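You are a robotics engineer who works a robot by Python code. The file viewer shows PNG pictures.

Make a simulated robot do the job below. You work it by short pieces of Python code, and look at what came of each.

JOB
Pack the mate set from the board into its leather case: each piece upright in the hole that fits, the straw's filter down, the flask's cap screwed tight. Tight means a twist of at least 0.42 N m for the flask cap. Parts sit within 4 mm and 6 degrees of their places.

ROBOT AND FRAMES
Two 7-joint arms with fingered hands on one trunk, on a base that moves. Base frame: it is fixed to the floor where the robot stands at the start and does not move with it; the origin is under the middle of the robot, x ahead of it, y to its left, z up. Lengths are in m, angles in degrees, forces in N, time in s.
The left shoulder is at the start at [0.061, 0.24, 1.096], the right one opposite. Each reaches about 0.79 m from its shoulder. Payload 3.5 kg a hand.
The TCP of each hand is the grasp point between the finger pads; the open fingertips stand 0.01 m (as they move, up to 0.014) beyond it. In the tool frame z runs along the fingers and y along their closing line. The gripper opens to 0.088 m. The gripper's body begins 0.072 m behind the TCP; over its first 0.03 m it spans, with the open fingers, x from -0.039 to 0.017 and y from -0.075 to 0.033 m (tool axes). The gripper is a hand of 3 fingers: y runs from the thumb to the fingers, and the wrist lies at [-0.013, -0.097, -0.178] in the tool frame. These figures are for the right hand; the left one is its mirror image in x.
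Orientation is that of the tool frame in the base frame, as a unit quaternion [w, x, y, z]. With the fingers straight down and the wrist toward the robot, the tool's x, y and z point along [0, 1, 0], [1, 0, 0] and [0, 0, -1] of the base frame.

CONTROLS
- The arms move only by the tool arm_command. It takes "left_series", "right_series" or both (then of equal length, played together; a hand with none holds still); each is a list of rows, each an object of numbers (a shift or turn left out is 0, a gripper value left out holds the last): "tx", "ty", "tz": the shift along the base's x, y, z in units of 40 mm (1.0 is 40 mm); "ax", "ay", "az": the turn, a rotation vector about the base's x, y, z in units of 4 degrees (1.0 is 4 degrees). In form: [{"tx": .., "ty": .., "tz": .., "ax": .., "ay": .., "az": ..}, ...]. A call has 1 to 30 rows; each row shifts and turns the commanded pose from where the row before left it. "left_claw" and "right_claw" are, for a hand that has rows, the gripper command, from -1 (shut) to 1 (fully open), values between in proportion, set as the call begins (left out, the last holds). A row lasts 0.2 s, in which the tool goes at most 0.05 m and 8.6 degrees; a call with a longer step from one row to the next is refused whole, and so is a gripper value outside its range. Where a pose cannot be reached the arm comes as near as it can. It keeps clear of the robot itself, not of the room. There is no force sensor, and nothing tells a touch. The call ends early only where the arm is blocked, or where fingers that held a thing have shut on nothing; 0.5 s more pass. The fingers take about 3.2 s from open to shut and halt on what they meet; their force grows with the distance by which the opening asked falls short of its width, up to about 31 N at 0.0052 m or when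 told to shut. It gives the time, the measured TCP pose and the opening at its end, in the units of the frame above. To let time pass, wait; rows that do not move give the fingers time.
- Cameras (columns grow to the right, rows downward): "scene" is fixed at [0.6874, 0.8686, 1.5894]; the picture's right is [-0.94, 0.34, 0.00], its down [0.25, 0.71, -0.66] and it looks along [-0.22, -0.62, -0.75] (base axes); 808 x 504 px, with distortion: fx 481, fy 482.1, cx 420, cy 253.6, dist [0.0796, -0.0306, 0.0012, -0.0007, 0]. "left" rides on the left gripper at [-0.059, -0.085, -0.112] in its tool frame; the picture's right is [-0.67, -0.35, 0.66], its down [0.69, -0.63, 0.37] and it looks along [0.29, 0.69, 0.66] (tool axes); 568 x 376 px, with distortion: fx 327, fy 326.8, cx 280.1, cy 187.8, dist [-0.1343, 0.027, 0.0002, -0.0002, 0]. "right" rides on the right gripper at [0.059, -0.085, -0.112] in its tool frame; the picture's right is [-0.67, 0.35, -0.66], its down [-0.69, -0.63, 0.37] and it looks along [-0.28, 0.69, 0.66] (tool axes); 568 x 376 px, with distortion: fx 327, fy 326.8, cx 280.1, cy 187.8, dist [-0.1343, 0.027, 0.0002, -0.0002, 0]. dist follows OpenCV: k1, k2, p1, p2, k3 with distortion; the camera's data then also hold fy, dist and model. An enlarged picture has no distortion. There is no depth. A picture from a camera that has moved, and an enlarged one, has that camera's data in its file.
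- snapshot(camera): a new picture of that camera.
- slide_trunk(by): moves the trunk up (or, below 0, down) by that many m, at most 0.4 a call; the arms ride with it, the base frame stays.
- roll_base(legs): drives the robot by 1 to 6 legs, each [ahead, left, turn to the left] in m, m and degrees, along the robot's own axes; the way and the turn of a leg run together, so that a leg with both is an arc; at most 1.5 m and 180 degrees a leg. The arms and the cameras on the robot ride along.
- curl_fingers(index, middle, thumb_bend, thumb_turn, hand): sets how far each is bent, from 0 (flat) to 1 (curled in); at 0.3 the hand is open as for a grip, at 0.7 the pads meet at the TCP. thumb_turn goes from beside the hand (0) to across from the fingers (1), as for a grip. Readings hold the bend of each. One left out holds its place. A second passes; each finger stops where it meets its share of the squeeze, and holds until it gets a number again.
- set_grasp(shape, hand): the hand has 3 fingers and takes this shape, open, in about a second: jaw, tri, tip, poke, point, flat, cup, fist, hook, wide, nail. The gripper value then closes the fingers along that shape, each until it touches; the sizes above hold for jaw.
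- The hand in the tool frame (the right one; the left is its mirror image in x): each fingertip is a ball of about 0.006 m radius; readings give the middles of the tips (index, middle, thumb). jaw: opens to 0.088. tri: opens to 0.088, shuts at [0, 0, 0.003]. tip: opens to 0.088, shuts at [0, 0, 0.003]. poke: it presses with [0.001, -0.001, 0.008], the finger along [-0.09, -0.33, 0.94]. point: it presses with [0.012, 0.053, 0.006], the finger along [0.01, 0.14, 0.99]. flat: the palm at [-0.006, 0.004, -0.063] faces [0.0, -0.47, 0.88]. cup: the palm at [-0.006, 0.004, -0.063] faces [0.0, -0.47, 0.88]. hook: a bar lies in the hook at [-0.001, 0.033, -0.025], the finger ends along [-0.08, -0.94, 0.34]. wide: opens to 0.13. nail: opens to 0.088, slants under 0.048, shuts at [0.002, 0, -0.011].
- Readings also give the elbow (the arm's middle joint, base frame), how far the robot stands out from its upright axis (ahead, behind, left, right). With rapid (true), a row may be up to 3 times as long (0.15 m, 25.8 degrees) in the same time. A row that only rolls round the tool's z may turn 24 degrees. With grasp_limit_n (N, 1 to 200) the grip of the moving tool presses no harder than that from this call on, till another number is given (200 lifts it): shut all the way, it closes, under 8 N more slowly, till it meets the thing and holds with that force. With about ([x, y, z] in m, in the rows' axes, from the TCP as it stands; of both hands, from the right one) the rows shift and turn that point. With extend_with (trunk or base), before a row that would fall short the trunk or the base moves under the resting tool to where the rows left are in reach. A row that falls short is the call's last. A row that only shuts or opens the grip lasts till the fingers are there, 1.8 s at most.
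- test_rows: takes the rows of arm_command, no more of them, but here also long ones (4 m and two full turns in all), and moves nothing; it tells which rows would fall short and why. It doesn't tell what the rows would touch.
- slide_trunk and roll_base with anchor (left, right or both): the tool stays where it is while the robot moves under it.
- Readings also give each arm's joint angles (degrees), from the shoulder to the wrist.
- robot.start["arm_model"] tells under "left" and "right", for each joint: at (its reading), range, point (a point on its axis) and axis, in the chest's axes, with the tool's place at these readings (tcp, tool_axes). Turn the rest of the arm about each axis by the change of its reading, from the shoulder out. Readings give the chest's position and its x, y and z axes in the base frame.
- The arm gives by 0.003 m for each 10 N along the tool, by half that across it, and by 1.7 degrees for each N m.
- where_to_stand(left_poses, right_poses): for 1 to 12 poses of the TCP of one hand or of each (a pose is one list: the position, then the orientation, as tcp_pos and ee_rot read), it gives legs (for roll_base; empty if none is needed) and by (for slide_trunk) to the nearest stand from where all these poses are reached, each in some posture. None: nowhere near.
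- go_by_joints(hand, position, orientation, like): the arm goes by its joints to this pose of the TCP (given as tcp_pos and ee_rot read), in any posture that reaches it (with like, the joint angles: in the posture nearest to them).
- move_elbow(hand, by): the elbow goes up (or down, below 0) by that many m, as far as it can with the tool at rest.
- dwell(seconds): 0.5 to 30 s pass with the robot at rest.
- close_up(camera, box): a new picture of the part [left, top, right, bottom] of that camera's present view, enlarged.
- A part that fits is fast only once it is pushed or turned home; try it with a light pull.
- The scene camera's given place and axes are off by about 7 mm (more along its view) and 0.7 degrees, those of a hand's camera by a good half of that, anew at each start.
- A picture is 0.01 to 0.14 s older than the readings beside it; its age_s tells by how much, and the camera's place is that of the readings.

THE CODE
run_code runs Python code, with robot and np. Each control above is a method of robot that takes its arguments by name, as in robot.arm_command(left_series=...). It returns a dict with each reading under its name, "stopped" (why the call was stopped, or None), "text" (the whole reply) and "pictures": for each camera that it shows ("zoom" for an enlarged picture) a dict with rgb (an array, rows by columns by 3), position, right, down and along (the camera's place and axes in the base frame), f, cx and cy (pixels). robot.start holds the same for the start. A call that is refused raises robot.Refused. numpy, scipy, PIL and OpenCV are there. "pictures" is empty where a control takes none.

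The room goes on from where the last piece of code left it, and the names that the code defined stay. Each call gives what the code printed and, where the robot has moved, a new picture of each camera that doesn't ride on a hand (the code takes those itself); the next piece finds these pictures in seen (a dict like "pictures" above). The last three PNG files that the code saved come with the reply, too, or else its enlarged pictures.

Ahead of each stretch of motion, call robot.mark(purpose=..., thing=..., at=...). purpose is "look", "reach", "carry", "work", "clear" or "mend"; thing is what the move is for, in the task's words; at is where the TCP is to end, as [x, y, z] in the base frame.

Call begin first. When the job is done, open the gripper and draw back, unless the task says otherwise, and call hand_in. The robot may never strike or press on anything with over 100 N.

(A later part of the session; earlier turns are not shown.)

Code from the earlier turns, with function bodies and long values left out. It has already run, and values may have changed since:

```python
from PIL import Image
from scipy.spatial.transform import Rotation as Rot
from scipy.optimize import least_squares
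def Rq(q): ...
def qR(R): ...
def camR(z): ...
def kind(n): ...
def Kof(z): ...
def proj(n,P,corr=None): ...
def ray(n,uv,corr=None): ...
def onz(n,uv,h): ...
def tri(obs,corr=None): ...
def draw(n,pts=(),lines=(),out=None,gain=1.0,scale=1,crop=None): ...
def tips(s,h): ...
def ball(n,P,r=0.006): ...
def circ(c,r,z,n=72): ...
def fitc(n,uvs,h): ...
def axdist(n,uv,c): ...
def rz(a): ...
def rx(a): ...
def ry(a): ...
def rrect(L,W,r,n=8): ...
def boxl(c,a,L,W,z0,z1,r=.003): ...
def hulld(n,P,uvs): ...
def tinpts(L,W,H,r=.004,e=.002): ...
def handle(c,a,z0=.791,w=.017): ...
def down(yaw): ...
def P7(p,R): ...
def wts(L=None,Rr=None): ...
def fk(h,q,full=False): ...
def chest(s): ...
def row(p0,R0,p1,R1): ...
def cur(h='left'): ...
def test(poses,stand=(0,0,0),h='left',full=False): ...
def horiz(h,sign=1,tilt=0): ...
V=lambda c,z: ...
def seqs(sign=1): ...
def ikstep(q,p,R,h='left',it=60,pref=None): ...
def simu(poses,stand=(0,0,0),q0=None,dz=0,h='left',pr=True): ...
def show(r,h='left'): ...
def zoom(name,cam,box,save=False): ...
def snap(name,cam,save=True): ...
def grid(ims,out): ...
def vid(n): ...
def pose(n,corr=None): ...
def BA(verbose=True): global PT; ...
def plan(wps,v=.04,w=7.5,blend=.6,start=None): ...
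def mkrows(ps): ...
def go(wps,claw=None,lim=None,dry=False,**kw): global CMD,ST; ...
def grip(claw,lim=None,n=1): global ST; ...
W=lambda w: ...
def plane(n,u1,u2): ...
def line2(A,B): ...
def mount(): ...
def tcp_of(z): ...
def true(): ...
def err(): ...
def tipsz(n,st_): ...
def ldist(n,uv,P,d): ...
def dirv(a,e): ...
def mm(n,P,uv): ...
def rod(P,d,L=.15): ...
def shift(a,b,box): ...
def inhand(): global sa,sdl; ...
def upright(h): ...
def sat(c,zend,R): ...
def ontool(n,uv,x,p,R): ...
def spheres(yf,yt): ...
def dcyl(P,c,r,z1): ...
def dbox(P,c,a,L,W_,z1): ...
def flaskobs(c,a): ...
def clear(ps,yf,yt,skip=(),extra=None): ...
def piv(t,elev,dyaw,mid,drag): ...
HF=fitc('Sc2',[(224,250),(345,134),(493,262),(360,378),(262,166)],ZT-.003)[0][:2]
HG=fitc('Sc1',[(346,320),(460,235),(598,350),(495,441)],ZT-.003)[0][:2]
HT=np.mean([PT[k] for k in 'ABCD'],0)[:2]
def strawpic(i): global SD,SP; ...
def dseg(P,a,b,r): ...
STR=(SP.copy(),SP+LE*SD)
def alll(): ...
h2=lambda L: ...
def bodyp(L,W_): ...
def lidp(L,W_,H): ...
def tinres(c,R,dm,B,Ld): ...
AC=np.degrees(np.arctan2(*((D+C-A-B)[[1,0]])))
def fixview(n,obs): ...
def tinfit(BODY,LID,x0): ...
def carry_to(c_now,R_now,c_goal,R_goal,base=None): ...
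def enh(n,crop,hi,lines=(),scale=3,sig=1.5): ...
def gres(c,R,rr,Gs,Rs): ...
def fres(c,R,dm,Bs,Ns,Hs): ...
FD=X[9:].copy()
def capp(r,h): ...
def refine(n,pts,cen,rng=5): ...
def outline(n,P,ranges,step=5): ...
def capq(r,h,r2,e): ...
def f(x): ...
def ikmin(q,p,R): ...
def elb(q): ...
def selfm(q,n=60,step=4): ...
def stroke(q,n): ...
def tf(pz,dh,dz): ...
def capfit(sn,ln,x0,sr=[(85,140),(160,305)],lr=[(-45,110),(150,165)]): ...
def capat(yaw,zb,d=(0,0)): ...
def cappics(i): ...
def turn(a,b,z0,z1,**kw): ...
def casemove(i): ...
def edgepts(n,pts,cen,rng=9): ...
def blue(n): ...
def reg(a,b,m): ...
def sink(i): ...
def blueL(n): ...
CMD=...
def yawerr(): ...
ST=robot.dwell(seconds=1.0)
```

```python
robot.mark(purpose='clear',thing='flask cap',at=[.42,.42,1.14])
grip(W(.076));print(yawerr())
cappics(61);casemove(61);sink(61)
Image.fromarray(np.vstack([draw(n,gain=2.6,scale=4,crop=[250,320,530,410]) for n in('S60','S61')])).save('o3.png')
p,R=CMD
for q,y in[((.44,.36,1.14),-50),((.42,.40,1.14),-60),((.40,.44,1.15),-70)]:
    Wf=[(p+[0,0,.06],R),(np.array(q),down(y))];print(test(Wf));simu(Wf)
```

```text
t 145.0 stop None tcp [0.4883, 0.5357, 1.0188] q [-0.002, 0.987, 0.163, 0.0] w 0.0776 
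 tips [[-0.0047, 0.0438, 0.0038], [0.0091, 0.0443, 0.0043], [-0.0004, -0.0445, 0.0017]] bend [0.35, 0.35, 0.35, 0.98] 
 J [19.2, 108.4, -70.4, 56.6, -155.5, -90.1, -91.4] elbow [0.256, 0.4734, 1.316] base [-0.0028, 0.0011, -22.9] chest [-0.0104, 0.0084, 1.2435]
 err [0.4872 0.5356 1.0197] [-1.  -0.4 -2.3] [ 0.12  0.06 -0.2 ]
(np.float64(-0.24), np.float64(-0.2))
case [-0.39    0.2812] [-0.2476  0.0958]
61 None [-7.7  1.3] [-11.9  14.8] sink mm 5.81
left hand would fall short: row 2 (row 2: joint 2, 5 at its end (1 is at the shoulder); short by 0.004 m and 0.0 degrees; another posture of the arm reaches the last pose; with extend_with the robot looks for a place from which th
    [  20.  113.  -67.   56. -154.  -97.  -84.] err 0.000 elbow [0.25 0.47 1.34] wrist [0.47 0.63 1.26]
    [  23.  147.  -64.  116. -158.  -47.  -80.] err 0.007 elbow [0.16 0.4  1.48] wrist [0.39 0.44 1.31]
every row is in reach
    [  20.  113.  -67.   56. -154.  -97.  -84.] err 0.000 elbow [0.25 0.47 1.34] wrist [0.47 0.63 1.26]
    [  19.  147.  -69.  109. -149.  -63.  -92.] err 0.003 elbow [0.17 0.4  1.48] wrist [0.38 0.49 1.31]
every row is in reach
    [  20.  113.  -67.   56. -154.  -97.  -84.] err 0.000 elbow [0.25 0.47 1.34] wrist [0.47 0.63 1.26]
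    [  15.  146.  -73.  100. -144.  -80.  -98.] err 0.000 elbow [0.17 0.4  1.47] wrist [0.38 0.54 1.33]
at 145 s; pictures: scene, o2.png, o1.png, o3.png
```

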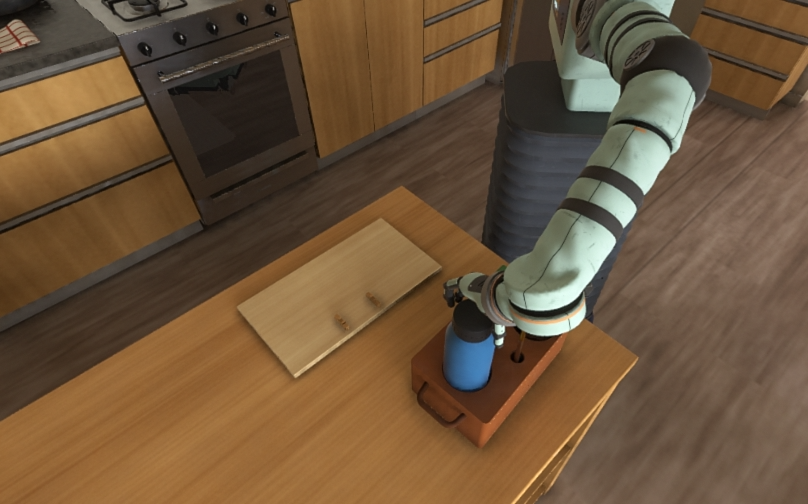

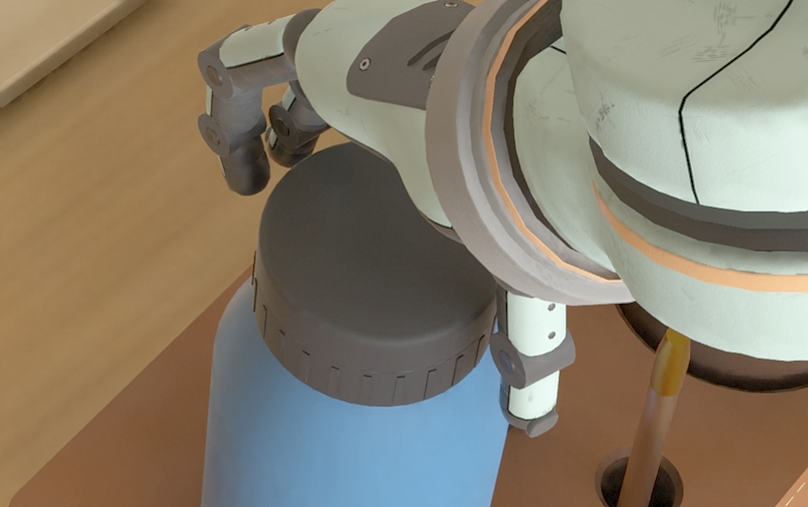

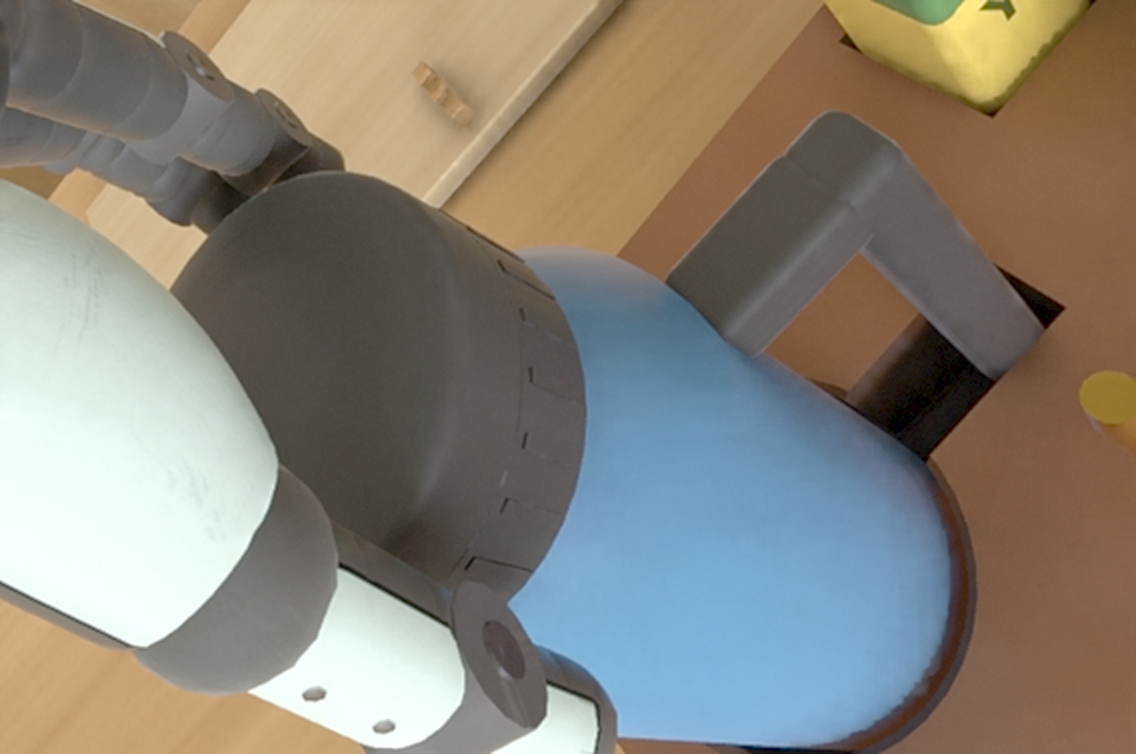

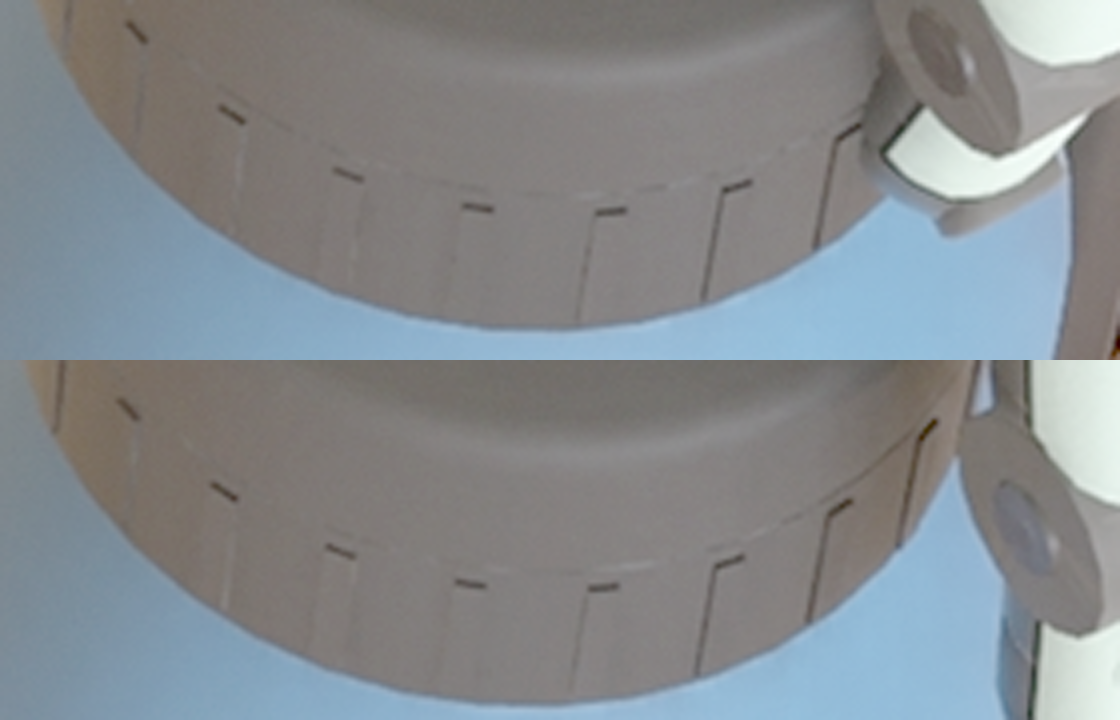

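```python
p,R=CMD
robot.mark(purpose='clear',thing='flask cap',at=[.42,.41,1.14])
go([(p+[0,0,.06],R,.025),(np.array([.42,.41,1.14]),down(-62))],claw=1)
zoom('S62','scene',[405,255,585,410],True);snap('L62','left');casemove(62)
```

```text
9 rows: every row is in reach
t 147.4 stop None tcp [0.4221, 0.4089, 1.1375] q [-0.003, 0.97, 0.244, 0.0] w 0.0826 
 tips [[-0.0046, 0.0462, 0.003], [0.0089, 0.0503, 0.0041], [-0.0002, -0.0499, 0.0011]] bend [0.32, 0.3, 0.33, 0.97] 
 J [17.0, 146.8, -69.2, 106.7, -147.7, -65.9, -94.0] elbow [0.168, 0.3955, 1.4772] base [-0.0028, 0.0011, -22.9] chest [-0.0119, 0.0072, 1.2445]
 err [0.4202 0.4095 1.1361] [ 0.2 -0.5 -3.9] [0.41 0.06 0.11]
case [-0.4112  0.2753] [-0.2427  0.0822]
at 147 s; pictures: scene, S62.png, L62.png
```

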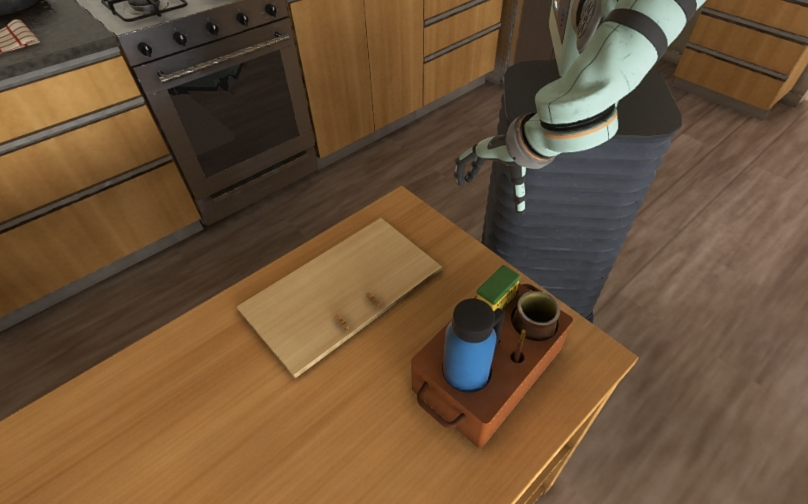

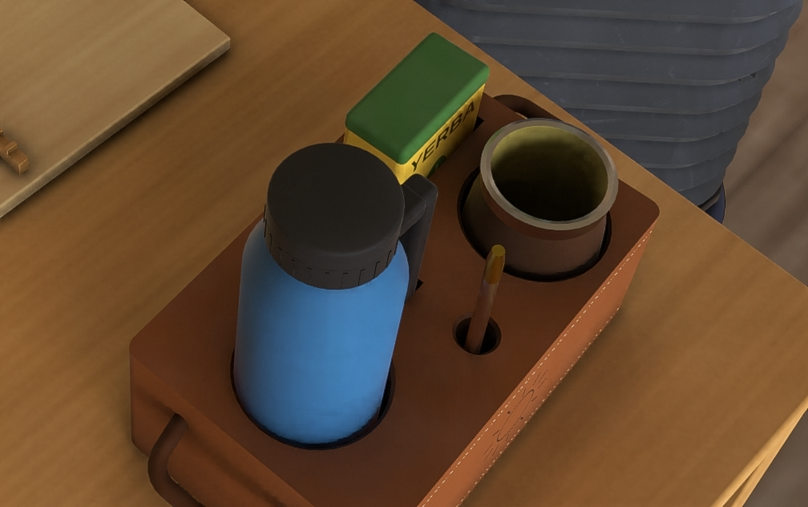

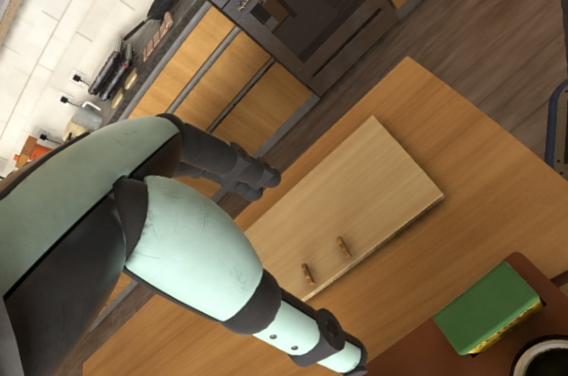

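```python
zoom('L62z','left',[420,245,568,376])
LL=[circ(HG,.0353,.8272+.089),circ(HF,.0293,1.006+.026),circ(HF,.0295,1.006),circ(HF,.0375,.98),np.array(STR)]+boxl(HT,AC,.079,.04,.88,.786+.139,.004)+boxl(HF+rz(AC-180)[:2,0]*.055,AC,.04,.0148,.88,.973,.002)
draw('S62',[],LL,'o1',1.6,2,[200,20,640,460]);draw('L62z',[],[LL[0]]+LL[5:11],'o2',1.6,2)
B1={'S62':[(241,280),(235,355),(407,290),(391,365)],'L61':h2([(640,262),(830,390),(900,440),(650,742),(800,743)])}
H1={'L61':h2([(930,175),(1020,298),(720,216)]),'S62':[(433,215),(424,262),(425,178)]}
fixview('L61',[('L61',P_,u) for P_,u in zip([PT['s2'],PT['C']],h2([(1065,307),(994,116)]))])
o=least_squares(lambda x:np.r_[fres(np.r_[x[:2],.7893],rx(x[2])@ry(x[3])@rz(x[4]),FD,B1,{},H1)],[*HF,0,0,-151],x_scale=[.001,.001,1,1,1],loss='soft_l1');print('flask off mm',(o.x[:2]-HF)*1000,'tilt',o.x[2:4],'yaw',o.x[4]-(AC-180),o.fun.round(1))
print('gourd rim',fitc('S62',[(481,165),(542,118),(617,180),(556,231)],.8272+.089)[0],HG)
print('straw top px',proj('S62',STR[0]))
```

```text
before [-0.9 -0.4 -1.8  0.8]
view [-0.1 -0.   0.4] [-0.1  -0.12 -0.09] [ 0.4 -0.4 -0.4  0.5]
flask off mm [ 0.9475 -1.0805] tilt [-0.098  -0.0386] yaw -3.6177051947386474 [ 0.6  0.6 -0.4  0.2  0.5  0.8  0.4  2.4 -0.1  0.8 -0.2 -0.2 -0.8  0.3 -1.7]
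gourd rim [0.3409 0.4862 0.0355] [0.3431 0.4882]
straw top px [[498.2066 251.0767]]
at 147 s; pictures: o1.png, o2.png
```

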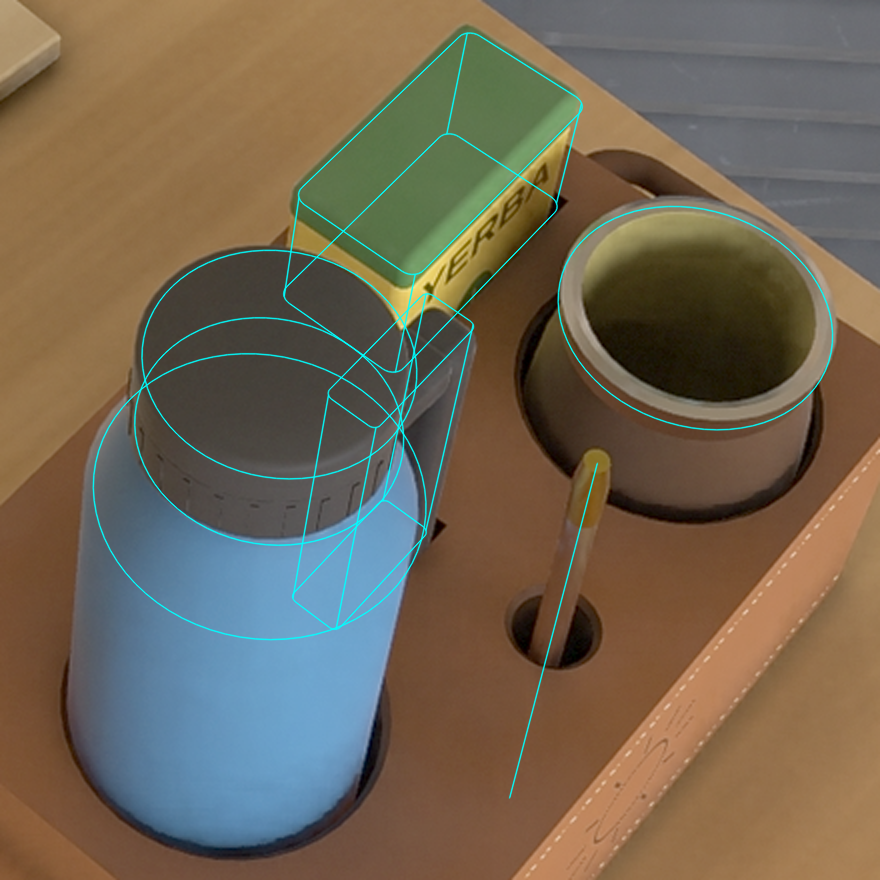

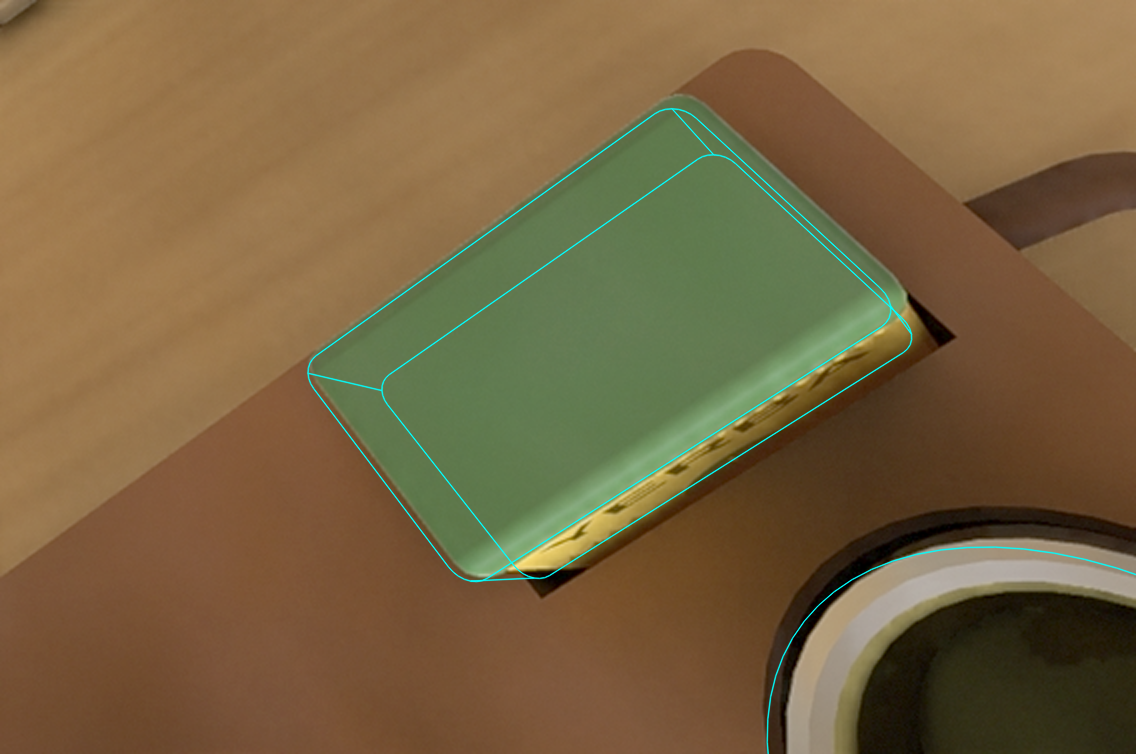

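Request:
hand_in()

```text
Handed in.
```

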